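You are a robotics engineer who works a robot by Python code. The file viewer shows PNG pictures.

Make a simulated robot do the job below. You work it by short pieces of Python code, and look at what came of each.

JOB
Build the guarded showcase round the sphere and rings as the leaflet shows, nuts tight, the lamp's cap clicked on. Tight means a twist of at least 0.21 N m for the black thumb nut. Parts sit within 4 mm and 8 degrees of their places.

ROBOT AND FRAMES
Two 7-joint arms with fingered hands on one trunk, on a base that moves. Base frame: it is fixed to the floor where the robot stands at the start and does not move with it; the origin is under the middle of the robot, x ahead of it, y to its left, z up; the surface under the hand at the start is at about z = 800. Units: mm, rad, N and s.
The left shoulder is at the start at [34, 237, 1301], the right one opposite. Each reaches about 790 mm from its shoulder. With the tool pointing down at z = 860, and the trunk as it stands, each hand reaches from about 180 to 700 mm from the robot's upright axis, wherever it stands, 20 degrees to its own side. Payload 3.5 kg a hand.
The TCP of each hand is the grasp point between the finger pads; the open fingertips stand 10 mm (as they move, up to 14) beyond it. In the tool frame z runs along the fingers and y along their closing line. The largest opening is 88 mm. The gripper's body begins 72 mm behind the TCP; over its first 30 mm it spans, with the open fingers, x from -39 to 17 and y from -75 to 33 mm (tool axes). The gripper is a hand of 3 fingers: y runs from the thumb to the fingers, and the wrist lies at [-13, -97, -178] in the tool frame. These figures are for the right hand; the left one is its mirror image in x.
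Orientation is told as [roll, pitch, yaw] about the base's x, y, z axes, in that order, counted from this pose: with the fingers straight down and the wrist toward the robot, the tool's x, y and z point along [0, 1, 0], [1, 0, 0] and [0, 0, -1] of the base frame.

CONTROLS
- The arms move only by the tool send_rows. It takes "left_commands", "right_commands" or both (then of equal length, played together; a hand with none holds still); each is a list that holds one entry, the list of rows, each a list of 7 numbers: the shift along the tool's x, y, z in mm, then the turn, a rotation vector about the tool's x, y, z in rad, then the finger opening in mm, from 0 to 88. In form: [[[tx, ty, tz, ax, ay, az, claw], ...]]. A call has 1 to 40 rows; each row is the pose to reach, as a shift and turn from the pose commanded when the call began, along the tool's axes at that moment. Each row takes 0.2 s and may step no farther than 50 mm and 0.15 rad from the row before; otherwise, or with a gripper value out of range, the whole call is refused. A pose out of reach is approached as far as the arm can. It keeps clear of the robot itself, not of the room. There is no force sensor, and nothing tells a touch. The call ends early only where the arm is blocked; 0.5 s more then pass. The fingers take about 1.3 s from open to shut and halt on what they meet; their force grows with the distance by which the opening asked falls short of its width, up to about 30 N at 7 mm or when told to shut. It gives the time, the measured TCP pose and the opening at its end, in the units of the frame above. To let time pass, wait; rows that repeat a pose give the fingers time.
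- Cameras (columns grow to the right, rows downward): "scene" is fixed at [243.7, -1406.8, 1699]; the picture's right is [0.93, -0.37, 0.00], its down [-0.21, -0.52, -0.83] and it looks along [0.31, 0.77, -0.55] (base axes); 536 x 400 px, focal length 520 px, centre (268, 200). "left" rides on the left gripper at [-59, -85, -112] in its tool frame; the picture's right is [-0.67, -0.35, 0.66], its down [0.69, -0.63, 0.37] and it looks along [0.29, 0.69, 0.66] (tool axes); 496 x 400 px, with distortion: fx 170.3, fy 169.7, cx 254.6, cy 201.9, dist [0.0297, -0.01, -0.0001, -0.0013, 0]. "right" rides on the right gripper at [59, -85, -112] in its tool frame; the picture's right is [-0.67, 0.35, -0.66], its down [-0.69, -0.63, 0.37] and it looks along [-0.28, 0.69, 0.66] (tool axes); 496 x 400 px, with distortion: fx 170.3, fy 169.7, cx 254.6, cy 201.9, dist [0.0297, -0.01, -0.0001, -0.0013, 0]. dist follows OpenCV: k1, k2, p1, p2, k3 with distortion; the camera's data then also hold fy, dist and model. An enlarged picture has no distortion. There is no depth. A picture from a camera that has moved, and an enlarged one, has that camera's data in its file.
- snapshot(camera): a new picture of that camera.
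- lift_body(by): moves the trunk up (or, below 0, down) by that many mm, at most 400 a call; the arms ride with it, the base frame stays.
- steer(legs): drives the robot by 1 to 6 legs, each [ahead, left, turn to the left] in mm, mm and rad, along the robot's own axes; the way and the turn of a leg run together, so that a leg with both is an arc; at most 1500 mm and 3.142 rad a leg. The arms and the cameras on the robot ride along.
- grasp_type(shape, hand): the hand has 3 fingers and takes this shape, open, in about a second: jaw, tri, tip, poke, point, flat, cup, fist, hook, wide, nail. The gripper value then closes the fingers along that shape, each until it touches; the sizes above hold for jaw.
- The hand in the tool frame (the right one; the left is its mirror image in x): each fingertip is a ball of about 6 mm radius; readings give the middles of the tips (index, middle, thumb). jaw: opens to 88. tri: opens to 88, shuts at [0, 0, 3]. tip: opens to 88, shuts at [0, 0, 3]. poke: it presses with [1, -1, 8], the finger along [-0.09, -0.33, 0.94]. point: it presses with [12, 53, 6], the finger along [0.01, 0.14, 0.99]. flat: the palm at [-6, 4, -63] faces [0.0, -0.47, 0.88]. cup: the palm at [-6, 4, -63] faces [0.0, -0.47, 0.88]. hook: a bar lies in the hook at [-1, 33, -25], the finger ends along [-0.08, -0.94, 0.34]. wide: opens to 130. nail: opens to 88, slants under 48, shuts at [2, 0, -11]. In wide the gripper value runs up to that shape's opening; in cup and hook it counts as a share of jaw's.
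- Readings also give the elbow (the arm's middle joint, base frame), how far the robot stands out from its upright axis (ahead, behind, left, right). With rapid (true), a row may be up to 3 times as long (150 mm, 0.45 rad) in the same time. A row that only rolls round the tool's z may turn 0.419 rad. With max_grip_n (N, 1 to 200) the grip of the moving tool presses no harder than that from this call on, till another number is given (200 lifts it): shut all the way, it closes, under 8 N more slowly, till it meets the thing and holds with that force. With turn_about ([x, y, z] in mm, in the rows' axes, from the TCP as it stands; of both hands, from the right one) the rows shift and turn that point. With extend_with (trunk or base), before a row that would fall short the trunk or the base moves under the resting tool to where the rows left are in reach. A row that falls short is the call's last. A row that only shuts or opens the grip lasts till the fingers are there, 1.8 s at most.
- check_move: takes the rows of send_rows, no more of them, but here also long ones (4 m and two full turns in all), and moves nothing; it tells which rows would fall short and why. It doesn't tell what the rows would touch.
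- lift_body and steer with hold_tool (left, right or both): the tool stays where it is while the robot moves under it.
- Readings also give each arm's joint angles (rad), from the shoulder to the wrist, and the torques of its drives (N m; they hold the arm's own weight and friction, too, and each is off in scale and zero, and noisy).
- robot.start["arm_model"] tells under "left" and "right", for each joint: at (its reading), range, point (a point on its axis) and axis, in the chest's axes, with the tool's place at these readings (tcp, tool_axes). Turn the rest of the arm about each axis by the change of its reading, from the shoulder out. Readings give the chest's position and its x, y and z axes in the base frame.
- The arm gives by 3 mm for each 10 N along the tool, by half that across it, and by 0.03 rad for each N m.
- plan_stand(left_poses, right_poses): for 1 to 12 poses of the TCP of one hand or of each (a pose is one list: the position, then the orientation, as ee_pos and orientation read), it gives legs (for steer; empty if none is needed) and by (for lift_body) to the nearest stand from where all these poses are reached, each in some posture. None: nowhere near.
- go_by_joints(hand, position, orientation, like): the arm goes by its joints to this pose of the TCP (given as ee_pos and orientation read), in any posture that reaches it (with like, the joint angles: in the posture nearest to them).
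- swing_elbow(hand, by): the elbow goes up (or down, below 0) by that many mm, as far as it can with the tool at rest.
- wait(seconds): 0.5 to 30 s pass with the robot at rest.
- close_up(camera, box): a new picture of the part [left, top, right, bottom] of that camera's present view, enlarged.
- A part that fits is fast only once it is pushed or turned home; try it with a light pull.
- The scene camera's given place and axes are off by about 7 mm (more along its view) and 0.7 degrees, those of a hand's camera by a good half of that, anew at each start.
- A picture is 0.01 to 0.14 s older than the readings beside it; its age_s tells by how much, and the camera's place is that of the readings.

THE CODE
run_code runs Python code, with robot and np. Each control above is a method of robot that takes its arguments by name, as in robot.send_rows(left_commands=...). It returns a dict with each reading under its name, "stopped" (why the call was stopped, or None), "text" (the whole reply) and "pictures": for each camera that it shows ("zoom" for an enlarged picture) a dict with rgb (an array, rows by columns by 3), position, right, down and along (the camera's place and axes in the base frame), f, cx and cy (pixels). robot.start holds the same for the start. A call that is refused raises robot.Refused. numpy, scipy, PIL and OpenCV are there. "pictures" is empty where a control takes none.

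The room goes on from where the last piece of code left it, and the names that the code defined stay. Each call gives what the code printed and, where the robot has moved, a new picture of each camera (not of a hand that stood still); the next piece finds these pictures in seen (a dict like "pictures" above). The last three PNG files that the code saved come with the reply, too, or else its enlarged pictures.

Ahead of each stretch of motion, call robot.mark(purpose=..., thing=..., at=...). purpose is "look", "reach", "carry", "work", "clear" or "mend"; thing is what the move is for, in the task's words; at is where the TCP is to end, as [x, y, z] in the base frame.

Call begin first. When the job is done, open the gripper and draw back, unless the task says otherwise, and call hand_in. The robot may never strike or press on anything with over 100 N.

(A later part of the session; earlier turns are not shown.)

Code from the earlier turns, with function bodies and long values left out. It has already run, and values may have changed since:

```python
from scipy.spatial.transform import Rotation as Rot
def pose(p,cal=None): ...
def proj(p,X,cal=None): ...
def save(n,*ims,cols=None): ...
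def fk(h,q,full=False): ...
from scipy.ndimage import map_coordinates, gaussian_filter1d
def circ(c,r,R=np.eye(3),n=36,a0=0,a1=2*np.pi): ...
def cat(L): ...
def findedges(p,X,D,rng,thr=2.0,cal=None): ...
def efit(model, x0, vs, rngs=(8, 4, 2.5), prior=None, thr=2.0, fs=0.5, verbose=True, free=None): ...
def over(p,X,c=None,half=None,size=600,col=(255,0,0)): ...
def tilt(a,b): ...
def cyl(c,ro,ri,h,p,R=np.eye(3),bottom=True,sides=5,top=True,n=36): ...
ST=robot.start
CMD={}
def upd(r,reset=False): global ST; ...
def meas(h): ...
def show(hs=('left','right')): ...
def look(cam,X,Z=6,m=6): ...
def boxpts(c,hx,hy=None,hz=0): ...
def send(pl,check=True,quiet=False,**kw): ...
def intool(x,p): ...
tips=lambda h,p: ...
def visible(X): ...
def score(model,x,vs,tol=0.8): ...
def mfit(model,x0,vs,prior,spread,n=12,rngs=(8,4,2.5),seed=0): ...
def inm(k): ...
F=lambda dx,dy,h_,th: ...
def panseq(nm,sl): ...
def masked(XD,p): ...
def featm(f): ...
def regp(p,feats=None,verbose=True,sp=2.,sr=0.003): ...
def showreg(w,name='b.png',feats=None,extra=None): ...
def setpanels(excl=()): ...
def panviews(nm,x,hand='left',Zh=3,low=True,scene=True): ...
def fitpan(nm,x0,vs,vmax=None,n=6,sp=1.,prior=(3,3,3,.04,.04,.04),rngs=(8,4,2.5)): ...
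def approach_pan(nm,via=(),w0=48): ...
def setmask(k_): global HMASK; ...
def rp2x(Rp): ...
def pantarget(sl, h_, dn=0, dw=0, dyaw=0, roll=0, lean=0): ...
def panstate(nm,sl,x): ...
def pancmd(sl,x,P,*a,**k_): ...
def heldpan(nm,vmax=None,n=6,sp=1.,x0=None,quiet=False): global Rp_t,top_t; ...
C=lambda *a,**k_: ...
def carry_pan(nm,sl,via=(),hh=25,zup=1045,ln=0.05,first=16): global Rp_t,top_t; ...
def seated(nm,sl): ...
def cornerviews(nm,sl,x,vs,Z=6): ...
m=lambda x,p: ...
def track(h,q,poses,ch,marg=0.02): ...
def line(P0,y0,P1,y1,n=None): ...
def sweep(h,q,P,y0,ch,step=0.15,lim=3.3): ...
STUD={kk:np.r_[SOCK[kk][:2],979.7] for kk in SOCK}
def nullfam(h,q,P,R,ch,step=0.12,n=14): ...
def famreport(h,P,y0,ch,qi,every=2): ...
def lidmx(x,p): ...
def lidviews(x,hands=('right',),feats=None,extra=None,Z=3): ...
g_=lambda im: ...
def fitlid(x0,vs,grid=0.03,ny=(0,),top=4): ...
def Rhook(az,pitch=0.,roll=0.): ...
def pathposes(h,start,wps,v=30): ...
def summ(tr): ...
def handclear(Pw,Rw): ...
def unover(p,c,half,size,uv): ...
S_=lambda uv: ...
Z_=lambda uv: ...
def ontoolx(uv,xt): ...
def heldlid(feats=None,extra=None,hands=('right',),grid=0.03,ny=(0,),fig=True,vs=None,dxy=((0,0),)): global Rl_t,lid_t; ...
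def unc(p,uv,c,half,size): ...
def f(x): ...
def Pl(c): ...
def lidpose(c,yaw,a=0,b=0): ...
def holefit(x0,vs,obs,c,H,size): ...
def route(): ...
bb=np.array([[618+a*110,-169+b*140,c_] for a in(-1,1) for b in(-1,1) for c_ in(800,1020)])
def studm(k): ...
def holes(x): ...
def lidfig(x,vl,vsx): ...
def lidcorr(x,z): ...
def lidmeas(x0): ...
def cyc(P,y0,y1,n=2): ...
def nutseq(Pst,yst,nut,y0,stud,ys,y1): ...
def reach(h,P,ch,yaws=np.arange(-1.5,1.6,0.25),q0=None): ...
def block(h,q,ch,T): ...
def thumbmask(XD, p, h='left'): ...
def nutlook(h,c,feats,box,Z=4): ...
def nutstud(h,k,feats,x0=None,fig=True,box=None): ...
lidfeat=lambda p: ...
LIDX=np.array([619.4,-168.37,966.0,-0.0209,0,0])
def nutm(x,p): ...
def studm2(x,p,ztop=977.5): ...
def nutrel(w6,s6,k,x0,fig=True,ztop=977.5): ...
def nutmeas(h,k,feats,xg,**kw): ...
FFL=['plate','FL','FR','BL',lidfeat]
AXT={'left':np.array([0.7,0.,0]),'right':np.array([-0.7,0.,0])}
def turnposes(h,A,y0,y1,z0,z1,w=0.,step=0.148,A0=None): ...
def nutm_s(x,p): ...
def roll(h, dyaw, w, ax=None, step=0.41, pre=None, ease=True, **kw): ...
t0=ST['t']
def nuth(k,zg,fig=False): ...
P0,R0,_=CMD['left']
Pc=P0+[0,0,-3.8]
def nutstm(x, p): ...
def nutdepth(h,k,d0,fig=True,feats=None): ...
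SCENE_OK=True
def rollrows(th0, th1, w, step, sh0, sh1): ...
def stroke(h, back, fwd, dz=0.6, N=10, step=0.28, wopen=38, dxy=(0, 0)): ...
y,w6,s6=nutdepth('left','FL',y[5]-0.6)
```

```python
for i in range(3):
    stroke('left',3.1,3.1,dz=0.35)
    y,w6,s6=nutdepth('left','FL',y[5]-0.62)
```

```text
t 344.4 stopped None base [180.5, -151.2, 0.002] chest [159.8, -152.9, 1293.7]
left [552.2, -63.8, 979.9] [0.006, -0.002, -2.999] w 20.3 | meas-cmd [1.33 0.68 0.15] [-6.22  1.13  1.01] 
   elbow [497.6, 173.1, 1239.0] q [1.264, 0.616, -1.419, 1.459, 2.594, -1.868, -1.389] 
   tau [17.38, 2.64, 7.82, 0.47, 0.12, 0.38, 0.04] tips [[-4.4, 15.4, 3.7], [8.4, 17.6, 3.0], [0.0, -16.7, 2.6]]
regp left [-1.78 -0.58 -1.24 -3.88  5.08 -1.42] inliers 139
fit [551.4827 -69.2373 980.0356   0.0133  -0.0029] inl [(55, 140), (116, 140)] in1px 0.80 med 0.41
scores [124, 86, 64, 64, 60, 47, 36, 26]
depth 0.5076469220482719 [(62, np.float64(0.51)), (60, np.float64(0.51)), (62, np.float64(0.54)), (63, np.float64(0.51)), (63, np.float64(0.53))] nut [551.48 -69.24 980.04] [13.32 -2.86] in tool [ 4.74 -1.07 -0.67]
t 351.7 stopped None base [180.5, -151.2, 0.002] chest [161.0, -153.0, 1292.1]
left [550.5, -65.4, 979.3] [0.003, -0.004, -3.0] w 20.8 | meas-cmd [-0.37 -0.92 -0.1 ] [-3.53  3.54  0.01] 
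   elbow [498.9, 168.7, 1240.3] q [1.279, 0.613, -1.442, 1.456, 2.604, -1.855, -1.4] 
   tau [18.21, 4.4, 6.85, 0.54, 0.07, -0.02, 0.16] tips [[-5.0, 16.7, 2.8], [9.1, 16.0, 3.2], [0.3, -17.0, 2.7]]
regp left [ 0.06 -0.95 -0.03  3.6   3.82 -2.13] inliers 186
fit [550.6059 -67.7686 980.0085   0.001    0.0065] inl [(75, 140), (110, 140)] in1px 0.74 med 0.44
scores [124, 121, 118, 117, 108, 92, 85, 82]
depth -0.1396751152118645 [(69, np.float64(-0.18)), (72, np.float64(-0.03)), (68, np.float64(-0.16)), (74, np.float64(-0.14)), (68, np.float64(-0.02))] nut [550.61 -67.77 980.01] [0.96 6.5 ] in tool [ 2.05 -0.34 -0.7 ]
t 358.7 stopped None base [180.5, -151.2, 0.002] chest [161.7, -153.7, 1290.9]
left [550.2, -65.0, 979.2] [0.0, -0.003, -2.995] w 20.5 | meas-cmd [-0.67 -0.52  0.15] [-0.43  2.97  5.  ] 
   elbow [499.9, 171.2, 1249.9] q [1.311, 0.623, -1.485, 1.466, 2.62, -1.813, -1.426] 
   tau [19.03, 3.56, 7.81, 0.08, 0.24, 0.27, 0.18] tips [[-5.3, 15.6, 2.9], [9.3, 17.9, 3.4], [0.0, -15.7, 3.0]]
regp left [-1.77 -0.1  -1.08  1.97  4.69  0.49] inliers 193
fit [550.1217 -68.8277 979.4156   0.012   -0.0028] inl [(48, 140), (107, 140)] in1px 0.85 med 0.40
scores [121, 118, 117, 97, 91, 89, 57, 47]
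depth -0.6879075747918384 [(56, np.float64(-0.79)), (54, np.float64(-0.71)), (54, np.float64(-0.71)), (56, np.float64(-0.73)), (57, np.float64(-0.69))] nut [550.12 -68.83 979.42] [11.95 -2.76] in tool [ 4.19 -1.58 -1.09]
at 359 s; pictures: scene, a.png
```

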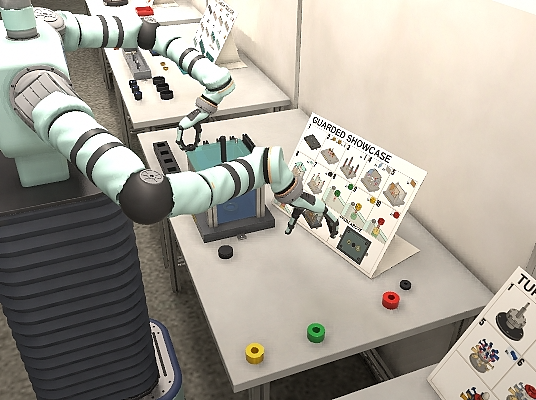

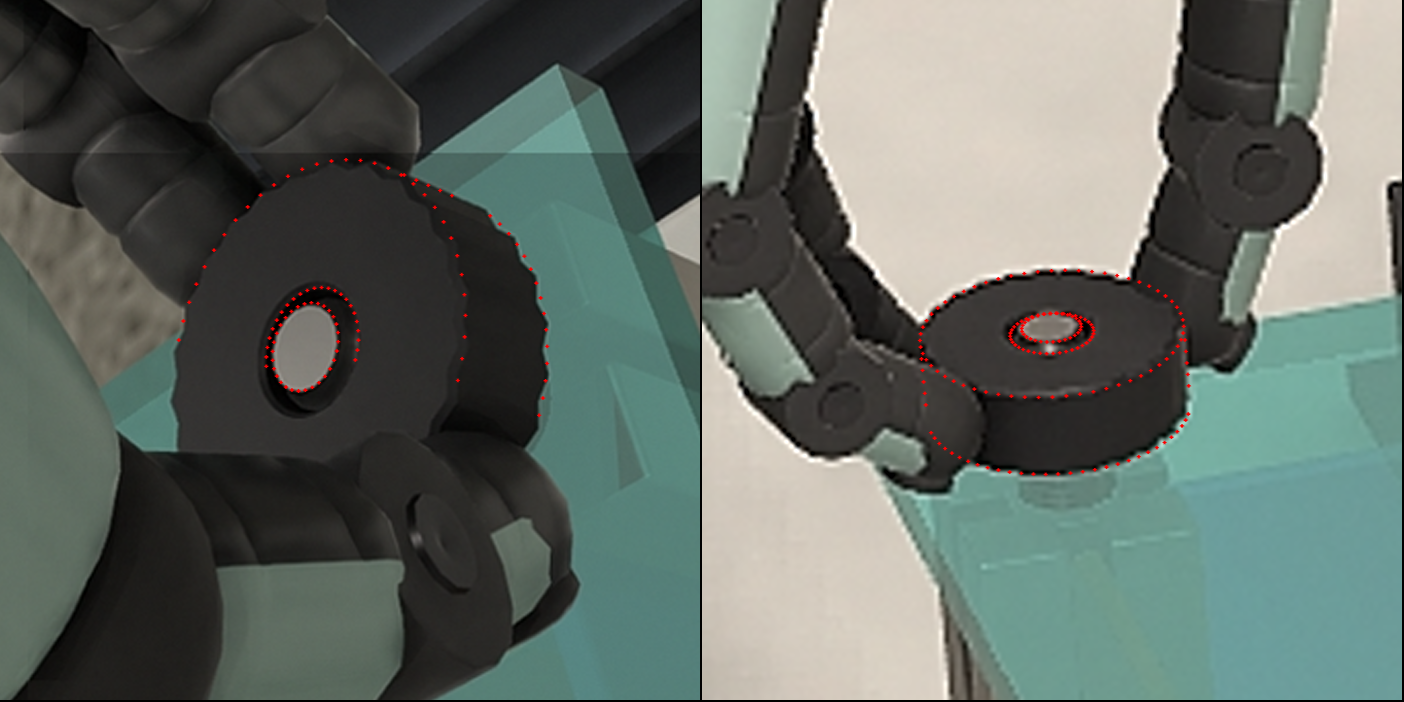

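```python
stroke('left',3.1,3.1,dz=0.3,N=20)
y,w6,s6=nutdepth('left','FL',y[5]-0.5)
print([robot.snapshot(camera='left')['left_joint torques'][6] for i in range(4)] if 'left_joint torques' in robot.snapshot(camera='left') else 'no torque in snapshot')
```

```text
t 366.2 stopped None base [180.5, -151.2, 0.002] chest [161.5, -153.7, 1294.4]
left [551.0, -64.5, 978.8] [-0.002, -0.005, -2.995] w 19.2 | meas-cmd [ 0.13 -0.02  0.05] [1.26 5.24 4.99] 
   elbow [501.1, 169.2, 1253.0] q [1.311, 0.614, -1.497, 1.452, 2.618, -1.803, -1.44] 
   tau [19.38, 3.1, 7.86, 0.24, 0.12, 0.34, 0.13] tips [[-4.8, 14.9, 3.6], [9.2, 16.5, 2.9], [-0.7, -16.8, 1.7]]
regp left [ -1.86   2.62  -4.29 -10.55   6.33   0.96] inliers 158
fit [551.2203 -66.6628 977.5464   0.0163  -0.0009] inl [(51, 140), (111, 140)] in1px 0.79 med 0.38
scores [118, 118, 115, 114, 96, 66, 65, 61]
depth -1.3513461119149148 [(53, np.float64(-1.35)), (51, np.float64(-1.34)), (51, np.float64(-1.31)), (50, np.float64(-1.29)), (50, np.float64(-1.28))] nut [551.22 -66.66 977.55] [16.3  -0.93] in tool [ 3.9  -2.15 -1.8 ]
no torque in snapshot
at 366 s; pictures: scene, a.png
```

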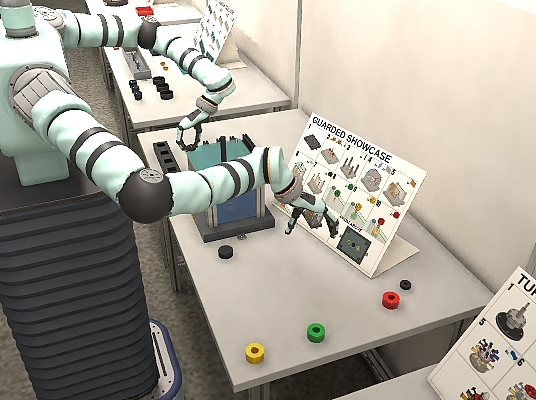

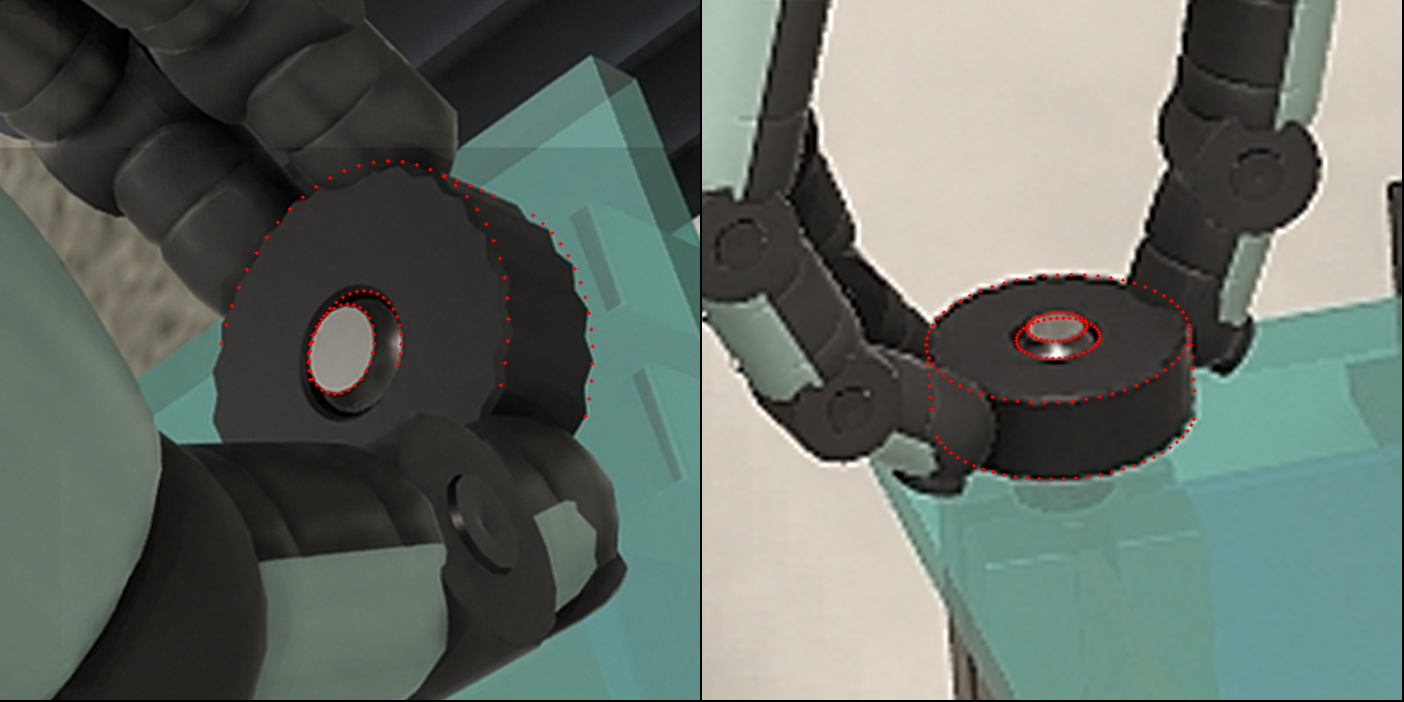

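```python
stroke('left',3.1,1.2,dz=0.0,N=26,step=0.2)
y,w6,s6=nutdepth('left','FL',y[5]-0.2)
```

```text
t 372.6 stopped None base [180.5, -151.2, 0.002] chest [160.2, -153.2, 1293.7]
left [547.6, -67.8, 979.3] [-0.003, 0.0, -1.098] w 17.7 | meas-cmd [-1.11 -0.22  0.55] [-1.36  2.67  2.  ] 
   elbow [435.4, 290.2, 1245.4] q [1.093, 1.026, -1.447, 2.128, 1.147, -0.787, 0.635] 
   tau [15.36, 6.13, 8.15, 0.19, -0.35, -0.03, -0.04] tips [[-3.3, 13.8, 2.8], [10.1, 16.3, 2.9], [-3.0, -14.4, 1.8]]
regp left [ 0.13 -0.67 -0.32  2.51  2.09  1.99] inliers 274
fit [550.563  -66.9888 978.7136   0.0007   0.0094] inl [(44, 140), (96, 140)] in1px 0.74 med 0.48
scores [96, 96, 95, 95, 93, 90, 90, 89]
depth -1.4140393782266334 [(39, np.float64(-1.69)), (43, np.float64(-1.41)), (41, np.float64(-1.46)), (40, np.float64(-1.47)), (43, np.float64(-1.42))] nut [550.56 -66.99 978.71] [0.69 9.38] in tool [ 3.11  0.46 -0.06]
at 373 s; pictures: scene, left, a.png
```

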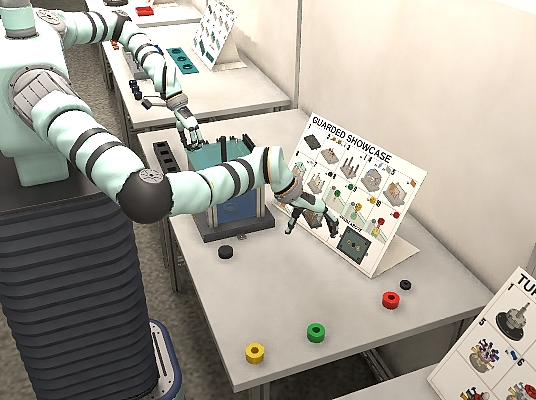

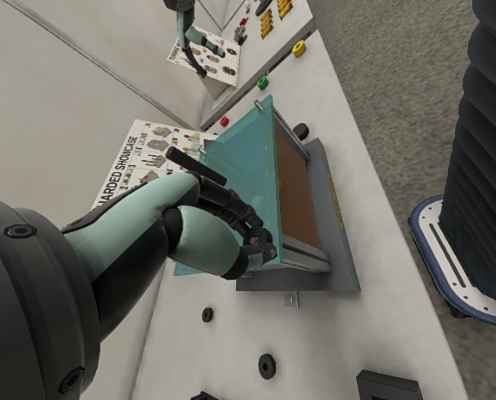

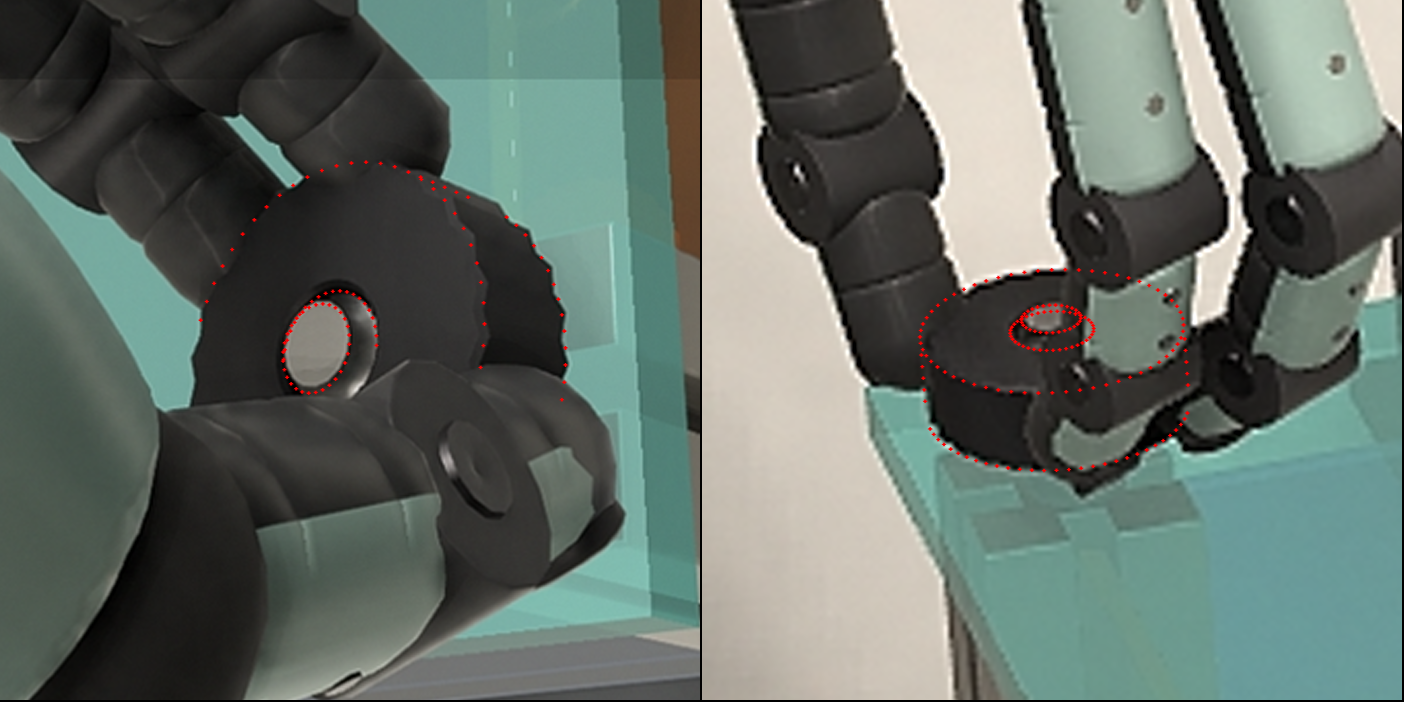

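```python
def knurl(x,p,nt_=24,ret=False):
    # phase of the teeth (base frame angle, modulo one tooth)
    R=tilt(x[3],x[4]);o,_=pose(p);v=R.T@(o-x[:3]);az=np.arctan2(v[1],v[0]);out=[]
    for dz,th in((0,np.linspace(0,2*np.pi,480,endpoint=False)),(-9.15,az+np.linspace(-1.3,1.3,200))):
        U=np.stack([np.cos(th),np.sin(th),0*th],1)@R.T;X=x[:3]+R[:,2]*dz+13.72*U;D=np.stack([-np.sin(th),np.cos(th),0*th],1)@R.T
        Xm,_=thumbmask((X,D),p);e,n,ok=findedges(p,Xm,D,4,thr=0.7)
        uv=proj(p,X);g=((proj(p,X+U)-uv)*n).sum(1);dr=((e-uv)*n).sum(1)/g;ok&=(np.abs(g)>2.5)&(np.abs(dr)<0.9)
        out.append((th[ok],dr[ok]))
    th=np.concatenate([a for a,b in out]);dr=np.concatenate([b-gaussian_filter1d(b,12) for a,b in out])
    z=(dr*np.exp(1j*nt_*th)).mean()*2
    if ret: return th,dr
    return np.angle(z)/nt_,abs(z),len(th)
th,dr=knurl(y,w6,ret=True);print([(k,round(abs((dr*np.exp(1j*k*th)).mean()*2),3)) for k in range(18,31)])
print(knurl(y,w6))
```

```text
[(18, np.float64(0.071)), (19, np.float64(0.055)), (20, np.float64(0.072)), (21, np.float64(0.087)), (22, np.float64(0.043)), (23, np.float64(0.093)), (24, np.float64(0.156)), (25, np.float64(0.119)), (26, np.float64(0.092)), (27, np.float64(0.114)), (28, np.float64(0.06)), (29, np.float64(0.032)), (30, np.float64(0.008))]
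(np.float64(-0.12092978854927651), np.float64(0.15604718080434293), 270)
at 373 s; pictures: none, as the robot has not moved
```

```python
def quicknut(h,k,x0,dp=None,feats=None):
    w6=look(h,boxpts(STUD[k]+[0,0,0],24,24,18),Z=6);w6['dp']=np.zeros(6)
    x=mfit(nutm,np.r_[x0[:3],0,0],[w6],[4,4,0,0,0],np.array([2,2,0,0,0]),n=10,rngs=(12,7,4,2.5));return x,w6
def more(h,a,N=30,step=0.14):
    ax=AXT[h];P0,R0,_=CMD[h];n=int(np.ceil(a/step));rows=[[0,0,0,0,0,float(a*(i+1)/n),0.] for i in range(n)]
    r=robot.send_rows(**{h+'_commands':[rows]},turn_about=[float(v) for v in ax],max_grip_n=N);upd(r)
    R1=R0@Rot.from_rotvec([0,0,a]).as_matrix();CMD[h]=[P0+R0@ax-R1@ax,R1,0.]
    print('yaw',ST[h+'_orientation'][2],'defl %.0f'%(Rot.from_matrix(meas(h)[1]@R1.T).as_rotvec()[2]*1e3),'tau',ST[h+'_joint torques'],'tips',ST[h+'_fingertips'],r['stopped'])
xq,wq=quicknut('left','FL',y);ph0=knurl(xq,wq);print(ph0)
more('left',0.2)
xq,wq=quicknut('left','FL',xq);ph1=knurl(xq,wq);print(ph1,'nut turned (mod 0.262)',(ph0[0]-ph1[0]+0.03)%(2*np.pi/24)-0.03)
save('a.png',over(wq,visible(nutm(xq,wq)[0]),c=xq[:3],half=170,size=700))
```

```text
fit [551.0027 -67.0927 978.7136   0.       0.    ] inl [(40, 140)] in1px 0.82 med 0.41
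scores [31, 30, 30, 30, 30, 29, 28, 12, 8, 8]
(np.float64(0.1304805852787988), np.float64(0.16264572680353515), 271)
yaw -1.299 defl 1 tau [16.96, 6.85, 9.32, -3.05, -1.08, -0.37, -0.06] tips [[-6.0, 3.7, -1.3], [9.3, 19.1, 2.7], [0.1, -10.4, 0.9]] None
fit [548.3813 -64.6806 978.7136   0.       0.    ] inl [(17, 140)] in1px 0.76 med 0.44
scores [13, 12, 11, 10, 9, 8, 7, 5, 3, 2]
(np.float64(-0.05721152268880809), np.float64(0.05612906710431189), 217) nut turned (mod 0.262) 0.18769210796760688
at 373 s; pictures: scene, left, a.png
```

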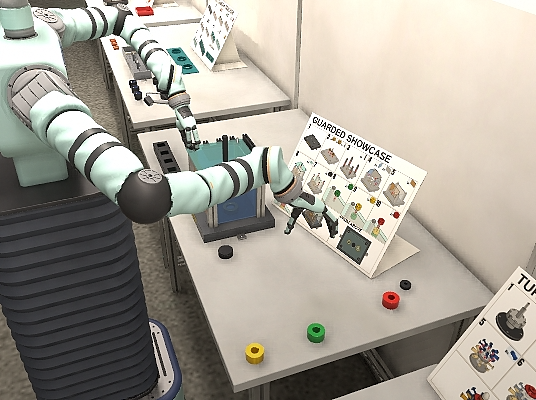

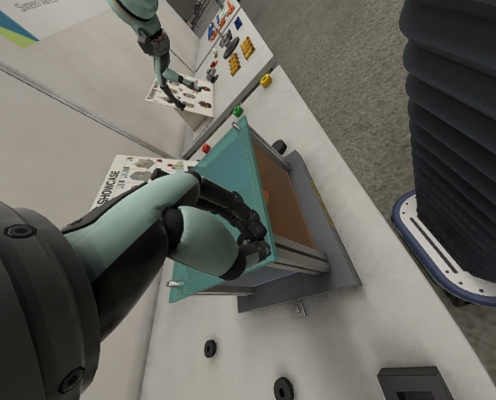

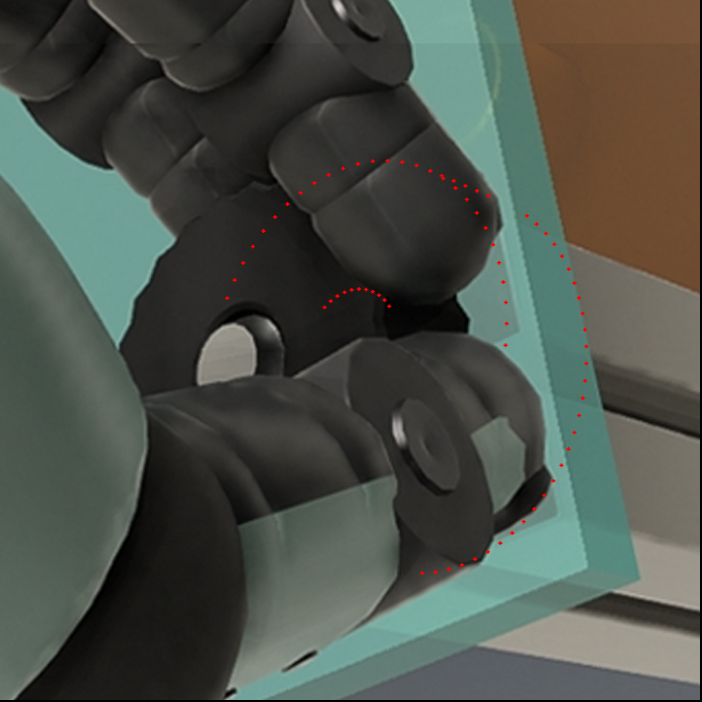

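```python
show(('left',))
P0,R0,_=CMD['left'];send({'left':[(P0,R0,38.)]})
y,w6,s6=nutdepth('left','FL',-1.45)
print(knurl(y,w6))
sv=look('scene',np.vstack([bb,[618,-169,1100]]));save('b.png',over(sv,visible(lidmx(LIDX,sv)[0]),c=LIDX[:3],half=300,size=900))
```

```text
t 373.5 stopped None base [180.4, -151.2, 0.002] chest [158.1, -152.8, 1292.6]
left [544.5, -66.3, 978.6] [0.001, -0.002, -1.299] w 17.1 | meas-cmd [-4.1   0.83 -0.15] [-1.66 -1.5   1.  ] 
   elbow [441.1, 282.4, 1266.0] q [1.178, 1.031, -1.529, 2.07, 1.389, -0.663, 0.232] 
   tau [16.96, 6.85, 9.32, -3.05, -1.08, -0.37, -0.06] tips [[-6.0, 3.7, -1.3], [9.3, 19.1, 2.7], [0.1, -10.4, 0.9]]
1 rows
t 375.2 stopped None base [180.6, -151.2, 0.002] chest [160.2, -151.9, 1293.2]
left [547.9, -65.6, 978.7] [0.0, 0.001, -1.296] w 38.7 | meas-cmd [-0.7   1.53 -0.05] [0.96 0.27 4.  ] 
   elbow [441.1, 282.4, 1266.0] q [1.182, 1.03, -1.527, 2.065, 1.391, -0.667, 0.234] 
   tau [14.7, 4.03, 6.83, 1.04, -0.01, 0.57, 0.07] tips [[-5.3, 25.3, 3.5], [9.0, 24.2, 2.5], [0.2, -24.6, 2.8]]
regp left [-1.81 -0.93 -0.97 -0.47  1.11  0.72] inliers 333
fit [550.3844 -67.539  978.5581   0.0039   0.0138] inl [(89, 140), (106, 140)] in1px 0.75 med 0.49
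scores [128, 127, 125, 125, 124, 123, 123, 120]
depth -1.3918642097311371 [(78, np.float64(-1.39)), (77, np.float64(-1.37)), (77, np.float64(-1.37)), (78, np.float64(-1.41)), (73, np.float64(-1.35))] nut [550.38 -67.54 978.56] [ 3.93 13.8 ] in tool [ 3.94  2.16 -0.89]
(np.float64(-0.003932789206773496), np.float64(0.19125502181601411), 566)
at 375 s; pictures: scene, left, a.png, b.png
```

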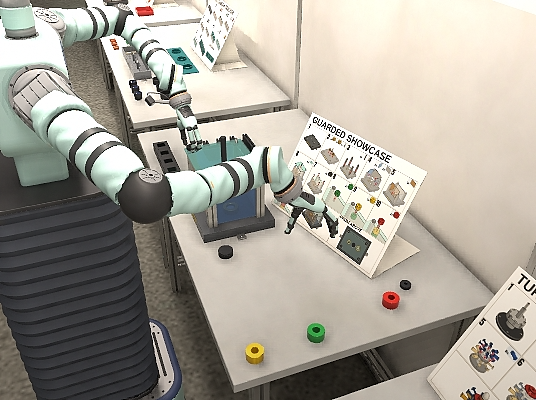

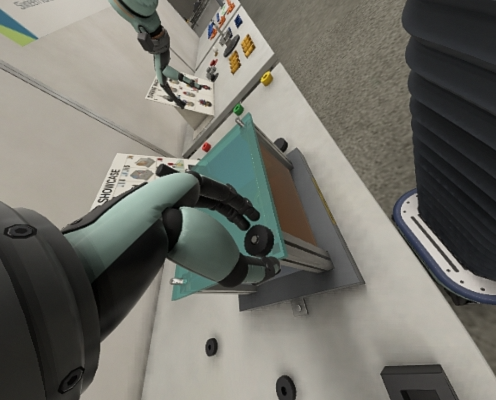

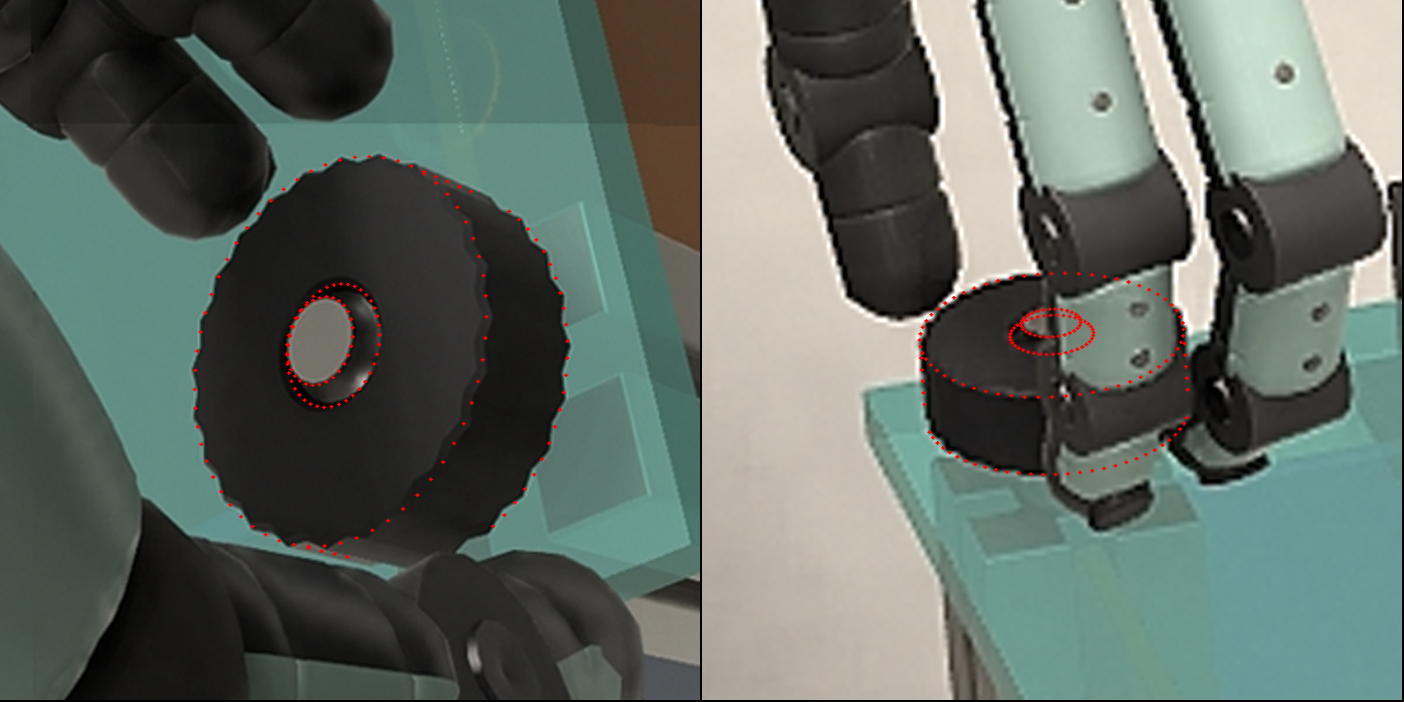

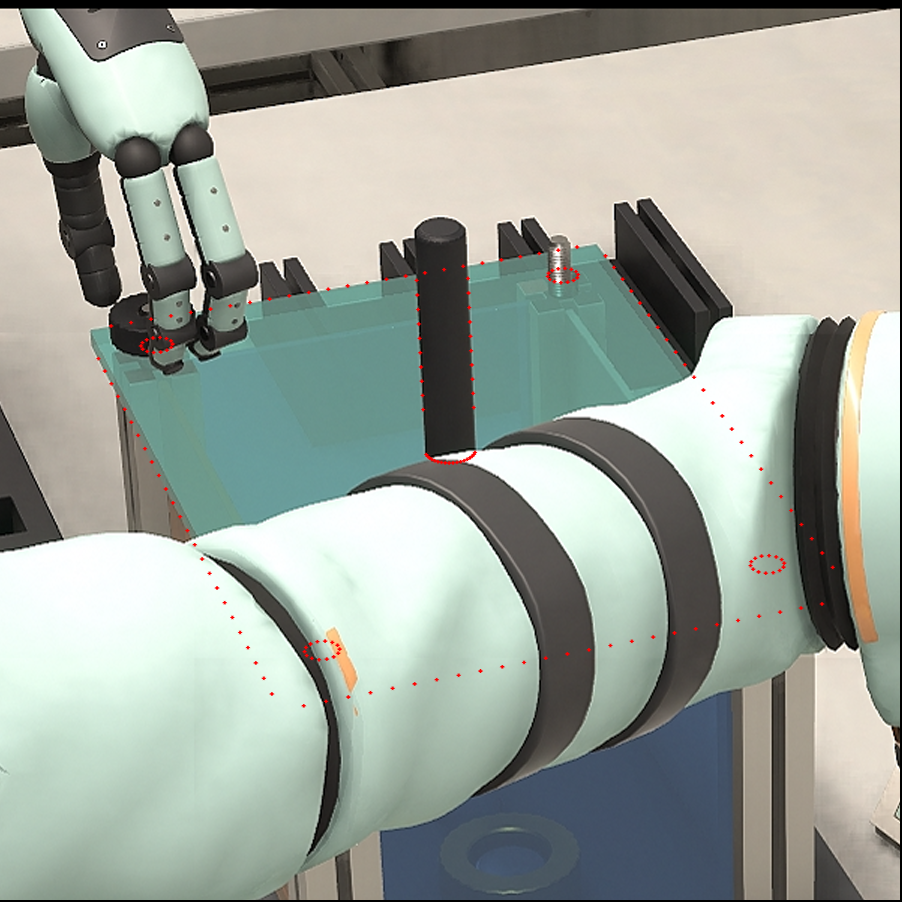

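```python
P0,R0,_=CMD['left'];Pc=P0+R0@[3.3,1.6,1.2]
send({'left':[(P0+(Pc-P0)*0.5,R0,38.),(Pc,R0,36.)]})
def nuttool(h,k,ztop,fig=True,g=(1.,0.)):
    # nut's place in the tool frame from the hand camera alone (height from the readings)
    w6=look(h,boxpts(STUD[k]+[0,0,0],26,26,18),Z=6);w6['dp']=np.zeros(6);P,R=meas(h);x0=np.r_[(P+R@[g[0],g[1],0])[:2],ztop,0,0]
    x=mfit(nutm,x0,[w6],[4,4,0,0,0],np.array([1.8,1.8,0,0,0]),n=12,rngs=(12,7,4,2.5));kn=knurl(x,w6)
    print('nut in tool',intool(x,w6)[0],'knurl',np.round(kn,3))
    if fig: save('a.png',over(w6,np.vstack([visible(nutm(x,w6)[0]),tips(h,w6)]),c=x[:3],half=190,size=700))
    return intool(x,w6)[0],kn[0],x,w6
t_,ph,xq,wq=nuttool('left','FL',978.45)
P,Rt,pts,axs=fk('left',np.array(ST['left_joint angles']),True);print(Rt.T@axs[6],Rt.T@(pts[6]-P))
```

```text
2 rows
t 376.0 stopped None base [180.5, -151.2, 0.002] chest [159.7, -152.4, 1293.1]
left [551.5, -67.5, 977.5] [0.0, 0.001, -1.296] w 35.1 | meas-cmd [-0.71  0.29 -0.05] [0.96 0.27 4.  ] 
   elbow [447.0, 279.0, 1265.7] q [1.185, 1.019, -1.529, 2.047, 1.401, -0.665, 0.222] 
   tau [13.77, 4.42, 6.86, 1.1, -0.08, 0.55, 0.21] tips [[-5.2, 23.2, 2.7], [9.7, 24.4, 3.3], [-0.2, -23.1, 2.8]]
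fit [550.8884 -67.9144 978.45     0.       0.    ] inl [(82, 140)] in1px 0.71 med 0.57
scores [50, 49, 49, 48, 47, 45, 45, 45, 39, 36, 10, 8]
nut in tool [-0.7   0.23 -0.95] knurl [  0.     0.15 521.  ]
[ 0.  -0.6 -0.8] [  12.76  -63.83 -133.87]
at 376 s; pictures: scene, left, a.png
```

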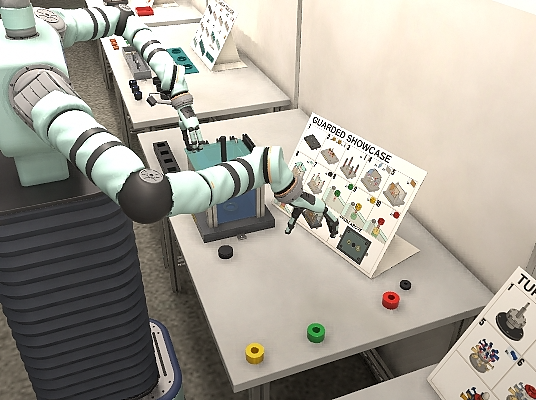

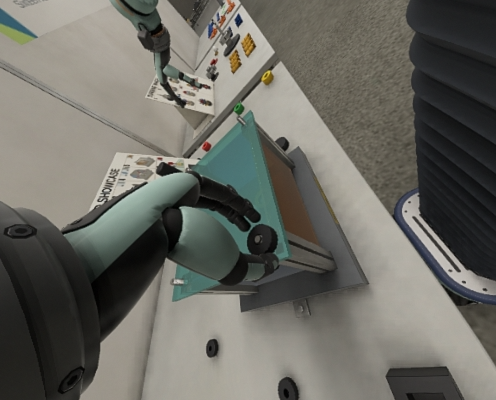

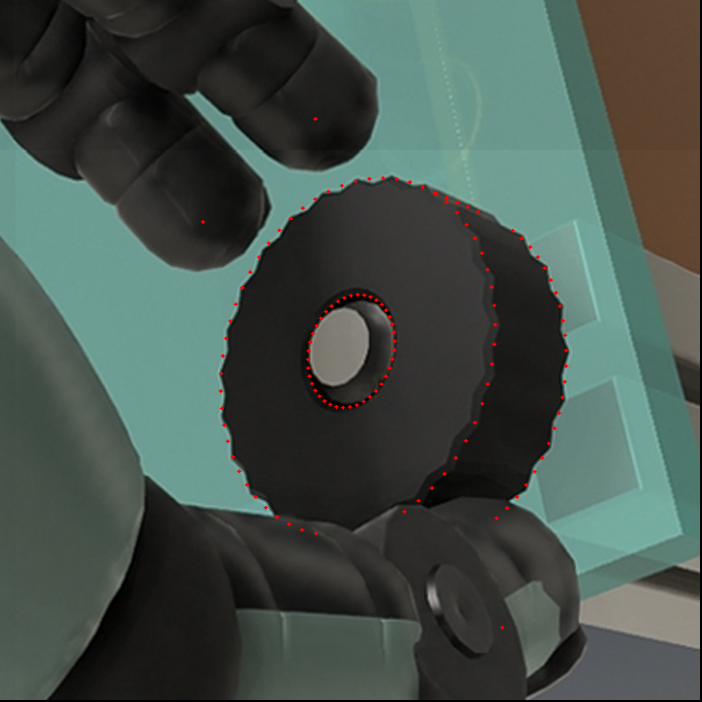

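```python
SIG=np.array([0.6,0.6,0.4,0.35,0.08,0.1,0.045])
def Jt(h,q,c=(0,0,3)):
    P,Rt,pts,axs=fk(h,np.array(q,float),True);cc=P+Rt@np.array(c,float)
    return np.hstack([np.cross(axs,(cc-pts)/1e3)@Rt,axs@Rt])   # tau = Jt @ (force, moment) that the hand exerts, tool axes
def wrench(h,q,dtau,n=1,pm=0.03):
    A=Jt(h,q);S=SIG*np.sqrt(1/n+0.5);Pm=np.diag([1/30,1/30,1/30,1/pm,1/pm,1/1.])
    M=np.vstack([A/S[:,None],Pm]);C=np.linalg.inv(M.T@M);w_=C@M.T@np.r_[np.array(dtau)/S,np.zeros(6)]
    return w_,np.sqrt(np.diag(C))
q_=[1.178,1.031,-1.529,2.07,1.389,-0.663,0.232];print(np.round(Jt('left',q_),3))
print(wrench('left',q_,np.array([16.96,6.85,9.32,-3.05,-1.08,-0.37,-0.06])-[14.2,4.2,6.85,1.07,-0.05,0.56,0.13],pm=0.1))
print(ST['text'][-900:])
```

```text
[[ 0.24  0.17 -0.33 -0.26  0.92  0.3 ]
 [ 0.32 -0.34 -0.03  0.31  0.37 -0.87]
 [ 0.19  0.26 -0.34 -0.85  0.51 -0.09]
 [-0.42  0.09 -0.11 -0.3  -0.34  0.89]
 [-0.14 -0.   -0.01  0.03 -0.94 -0.35]
 [-0.06  0.16 -0.09 -0.84 -0.46 -0.28]
 [-0.03  0.01 -0.01  0.   -0.6  -0.8 ]]
(array([ 8.76, -3.47, -3.19,  0.06, -0.02, -0.1 ]), array([0.69, 1.38, 1.69, 0.1 , 0.1 , 0.09]))
], [9.7, 24.4, 3.3], [-0.2, -23.1, 2.8]]
left_joint angles: [1.185, 1.019, -1.529, 2.047, 1.401, -0.665, 0.222]
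left_joint torques: [13.77, 4.42, 6.86, 1.1, -0.08, 0.55, 0.21]
left_elbow: [447.0, 279.0, 1265.7]
right_ee_pos: [690.3, -580.5, 989.7]
right_orientation: [-0.001, 0.005, -0.401]
right_width: 85.4
right_shape: jaw
right_fingertips: [[5.2, 48.7, 1.4], [-9.4, 50.2, 3.3], [-0.3, -49.4, 1.7]]
right_joint angles: [0.599, 1.251, -0.752, 1.674, 1.094, -1.225, 1.421]
right_joint torques: [10.39, 9.44, 6.15, 1.3, -0.25, 0.01, 0.04]
right_elbow: [332.6, -658.4, 1222.8]
left joints allow a turn about the tool's z of: [4.363, -1.745]
trunk travel left (down, up): [-367.0, 88.0]
robot x, y, heading: [180.5, -151.2, 0.002]
stands out: [568.0, 264.0, 502.0, 575.0]
chest position: [159.7, -152.4, 1293.1]
chest axes: [[0.9997, -0.0014, -0.0238], [0.0014, 1.0, 0.0007], [0.0238, -0.0008, 0.9997]]
at 376 s; pictures: none, as the robot has not moved
```

```python
AXT['left']=np.array([0.3,0.2,0]);robot.mark(purpose='work',thing='thumb nut',at=[float(v) for v in CMD['left'][0]])
TB=np.array([14.0,4.3,6.85,1.07,-0.05,0.56,0.13])
send({'left':[(Pc,R0,0.)]},max_grip_n=30)
def step_(h,k,a,ph,ztop=978.45,N=30):
    more(h,a,N=N);t_,p1,xq,wq=nuttool(h,k,ztop);print('   nut turned %.3f of %.2f'%((ph-p1+0.04)%(2*np.pi/24)-0.04,a));return p1
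t_,ph,xq,wq=nuttool('left','FL',978.45)
ph=step_('left','FL',0.2,ph);print(wrench('left',ST['left_joint angles'],np.array(ST['left_joint torques'])-TB))
```

```text
1 rows
t 377.3 stopped None base [180.5, -151.2, 0.002] chest [159.7, -152.5, 1293.1]
left [551.3, -67.5, 977.5] [0.0, 0.001, -1.296] w 22.6 | meas-cmd [-0.91  0.29 -0.05] [0.96 0.27 4.  ] 
   elbow [447.0, 279.0, 1265.7] q [1.185, 1.021, -1.529, 2.049, 1.401, -0.665, 0.223] 
   tau [13.62, 4.86, 7.84, 1.11, -0.11, 0.68, 0.17] tips [[-5.4, 15.5, 3.4], [8.4, 13.4, 3.4], [-0.2, -18.8, 1.9]]
fit [550.6085 -68.1209 978.45     0.       0.    ] inl [(70, 140)] in1px 0.67 med 0.63
scores [42, 42, 41, 41, 41, 40, 39, 39, 34, 21, 13, 8]
nut in tool [-0.83  0.41 -0.95] knurl [  0.01   0.16 423.  ]
yaw -1.5 defl 0 tau [15.39, 4.35, 7.04, 1.05, -0.13, 0.53, 0.12] tips [[-4.8, 14.9, 2.4], [10.9, 11.4, 2.9], [-2.4, -17.2, 1.5]] None
fit [550.7131 -66.1337 978.45     0.       0.    ] inl [(60, 140)] in1px 0.70 med 0.46
scores [41, 40, 38, 37, 37, 36, 35, 33, 16, 15, 14, 6]
nut in tool [-1.44 -0.77 -0.25] knurl [ -0.07   0.19 358.  ]
   nut turned 0.071 of 0.20
(array([ 0.41, -0.82, -1.54,  0.  ,  0.  ,  0.02]), array([0.63, 1.14, 1.57, 0.03, 0.03, 0.07]))
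at 378 s; pictures: scene, left, a.png
```

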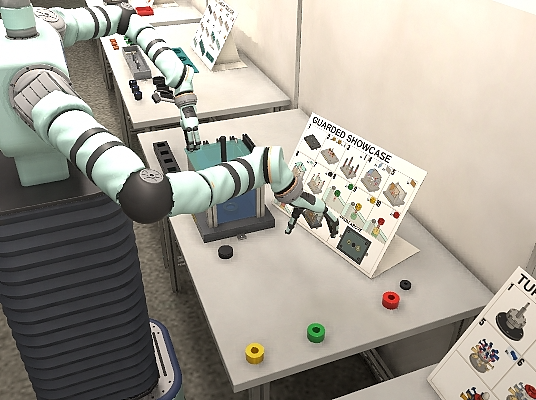

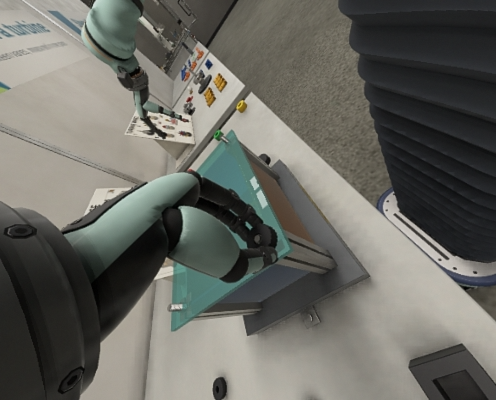

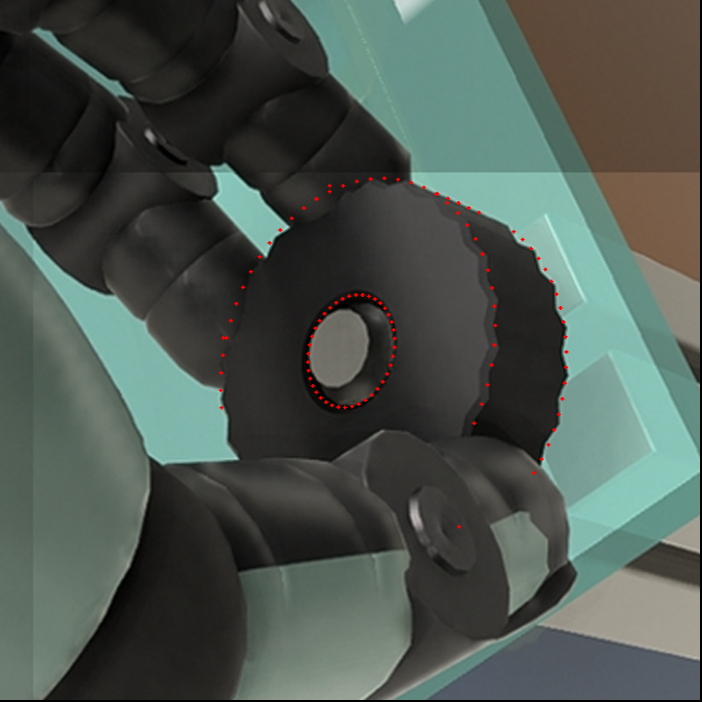

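```python
for i in range(2):
    ph=step_('left','FL',0.18,ph);print(wrench('left',ST['left_joint angles'],np.array(ST['left_joint torques'])-TB),meas('left')[0]-CMD['left'][0])
    tp=ST['left_fingertips']
    if min(tp[0][1],tp[1][1])<8: break
```

```text
yaw -1.679 defl 1 tau [13.74, 4.28, 6.24, 1.36, 0.17, -0.11, 0.1] tips [[-7.1, 15.8, 2.7], [9.8, 12.5, 2.6], [-2.6, -17.1, 1.1]] None
fit [551.5678 -68.2139 978.45     0.       0.    ] inl [(67, 140)] in1px 0.78 med 0.53
scores [44, 44, 43, 43, 43, 41, 38, 38, 36, 16, 10, 9]
nut in tool [ 0.61  1.26 -0.55] knurl [  0.01   0.16 347.  ]
   nut turned 0.183 of 0.18
(array([-3.09, -2.93, -1.82,  0.  , -0.  ,  0.14]), array([0.63, 1.02, 1.44, 0.03, 0.03, 0.07])) [-1.18  0.77  0.35]
yaw -1.859 defl 1 tau [15.06, 3.4, 7.54, 0.73, 0.11, 0.24, 0.06] tips [[-7.1, 15.8, 2.7], [9.8, 12.5, 2.6], [-2.6, -17.1, 1.1]] None
fit [550.6355 -67.9167 978.45     0.       0.    ] inl [(68, 140)] in1px 0.66 med 0.55
scores [43, 42, 41, 40, 39, 36, 34, 31, 25, 12, 12, 7]
nut in tool [-0.43  0.88 -0.54] knurl [  0.12   0.16 341.  ]
   nut turned 0.150 of 0.18
(array([-1.06, -1.32, -2.99,  0.  , -0.  ,  0.16]), array([0.64, 0.91, 1.33, 0.03, 0.03, 0.07])) [-1.02  0.42  0.35]
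at 380 s; pictures: scene, left, a.png
```

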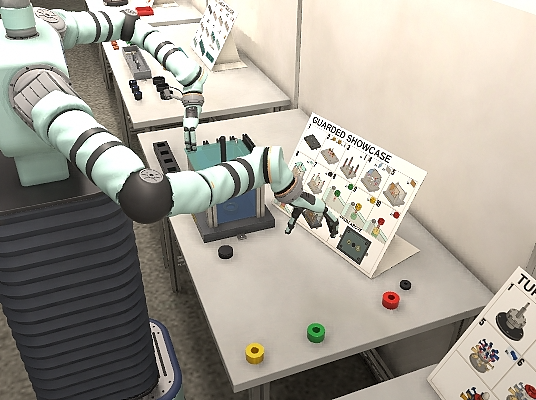

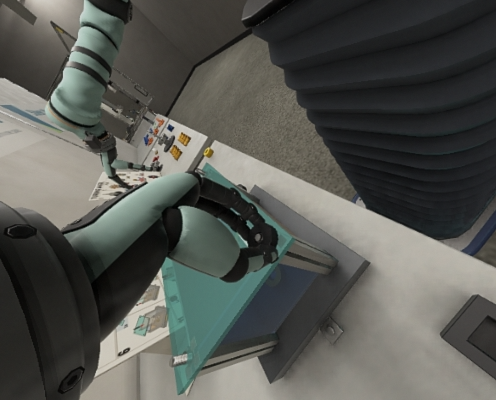

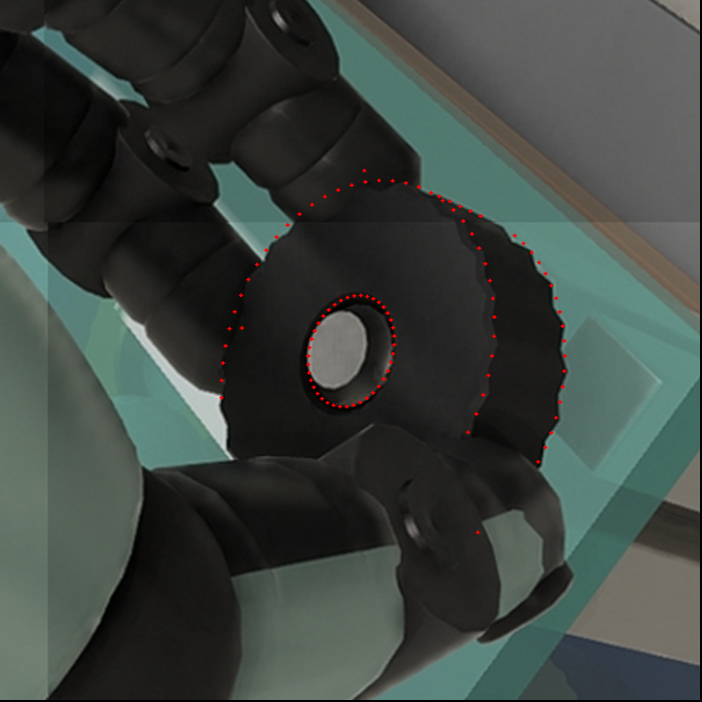

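```python
for i in range(4):
    p0=ph;ph=step_('left','FL',0.2,ph);wr=wrench('left',ST['left_joint angles'],np.array(ST['left_joint torques'])-TB)[0];print(wr,meas('left')[0]-CMD['left'][0])
    tp=ST['left_fingertips'];d=(p0-ph+0.04)%(2*np.pi/24)-0.04
    if min(tp[0][1],tp[1][1])<8 or d<0.07: break
```

```text
yaw -2.055 defl 5 tau [16.78, 5.07, 7.87, 1.12, 0.04, -0.04, 0.0] tips [[-7.1, 15.8, 2.7], [9.7, 12.0, 3.0], [-2.6, -17.1, 1.1]] None
fit [551.6608 -68.3347 978.45     0.       0.    ] inl [(60, 140)] in1px 0.77 med 0.54
scores [44, 44, 44, 43, 43, 42, 42, 36, 33, 12, 6, 4]
nut in tool [ 0.71  0.8  -0.45] knurl [ -0.03   0.15 317.  ]
   nut turned 0.153 of 0.20
[-2.08 -3.58 -6.69  0.   -0.    0.28] [-0.98  0.28  0.45]
yaw -2.248 defl 12 tau [17.23, 4.23, 7.35, 0.25, -0.26, -0.25, -0.06] tips [[-8.8, 14.8, 3.4], [9.7, 12.0, 3.0], [-4.5, -17.0, 1.8]] None
fit [550.8252 -66.4126 978.45     0.       0.    ] inl [(68, 140)] in1px 0.63 med 0.64
scores [36, 33, 33, 33, 31, 31, 29, 16, 15, 10, 8, 5]
nut in tool [-2.32 -0.05  0.15] knurl [  0.09   0.14 329.  ]
   nut turned 0.149 of 0.20
[-1.84 -4.   -5.09  0.   -0.01  0.34] [ 0.15 -0.35  1.05]
yaw -2.448 defl 12 tau [19.08, 4.63, 8.74, 0.19, -0.11, -0.22, -0.21] tips [[-8.8, 14.8, 3.4], [9.7, 12.0, 3.0], [-4.5, -17.0, 1.8]] None
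fit [551.7745 -67.8699 978.45     0.       0.    ] inl [(57, 140)] in1px 0.72 med 0.55
scores [36, 36, 36, 35, 35, 35, 31, 22, 14, 10, 7, 6]
nut in tool [-0.83  0.64  0.35] knurl [ -0.05   0.14 305.  ]
   nut turned 0.139 of 0.20
[-1.12 -4.61 -9.2   0.   -0.01  0.53] [ 0.28 -0.56  1.25]
yaw -2.665 defl -5 tau [20.56, 10.75, 6.83, -4.9, -2.1, -1.91, 0.01] tips [[-4.6, 5.3, 1.8], [9.4, 7.3, 1.7], [7.6, 4.3, -4.5]] None
fit [548.037  -72.5278 978.45     0.       0.    ] inl [(18, 140)] in1px 0.78 med 0.36
scores [15, 11, 10, 10, 8, 8, 7, 7, 6, 6, 5, 5]
nut in tool [0.84 0.16 1.75] knurl [ -0.03   0.04 210.  ]
   nut turned -0.025 of 0.20
[ -8.67 -15.99 -10.39  -0.01  -0.     0.37] [-4.79 -4.16  2.65]
at 384 s; pictures: scene, left, a.png
```

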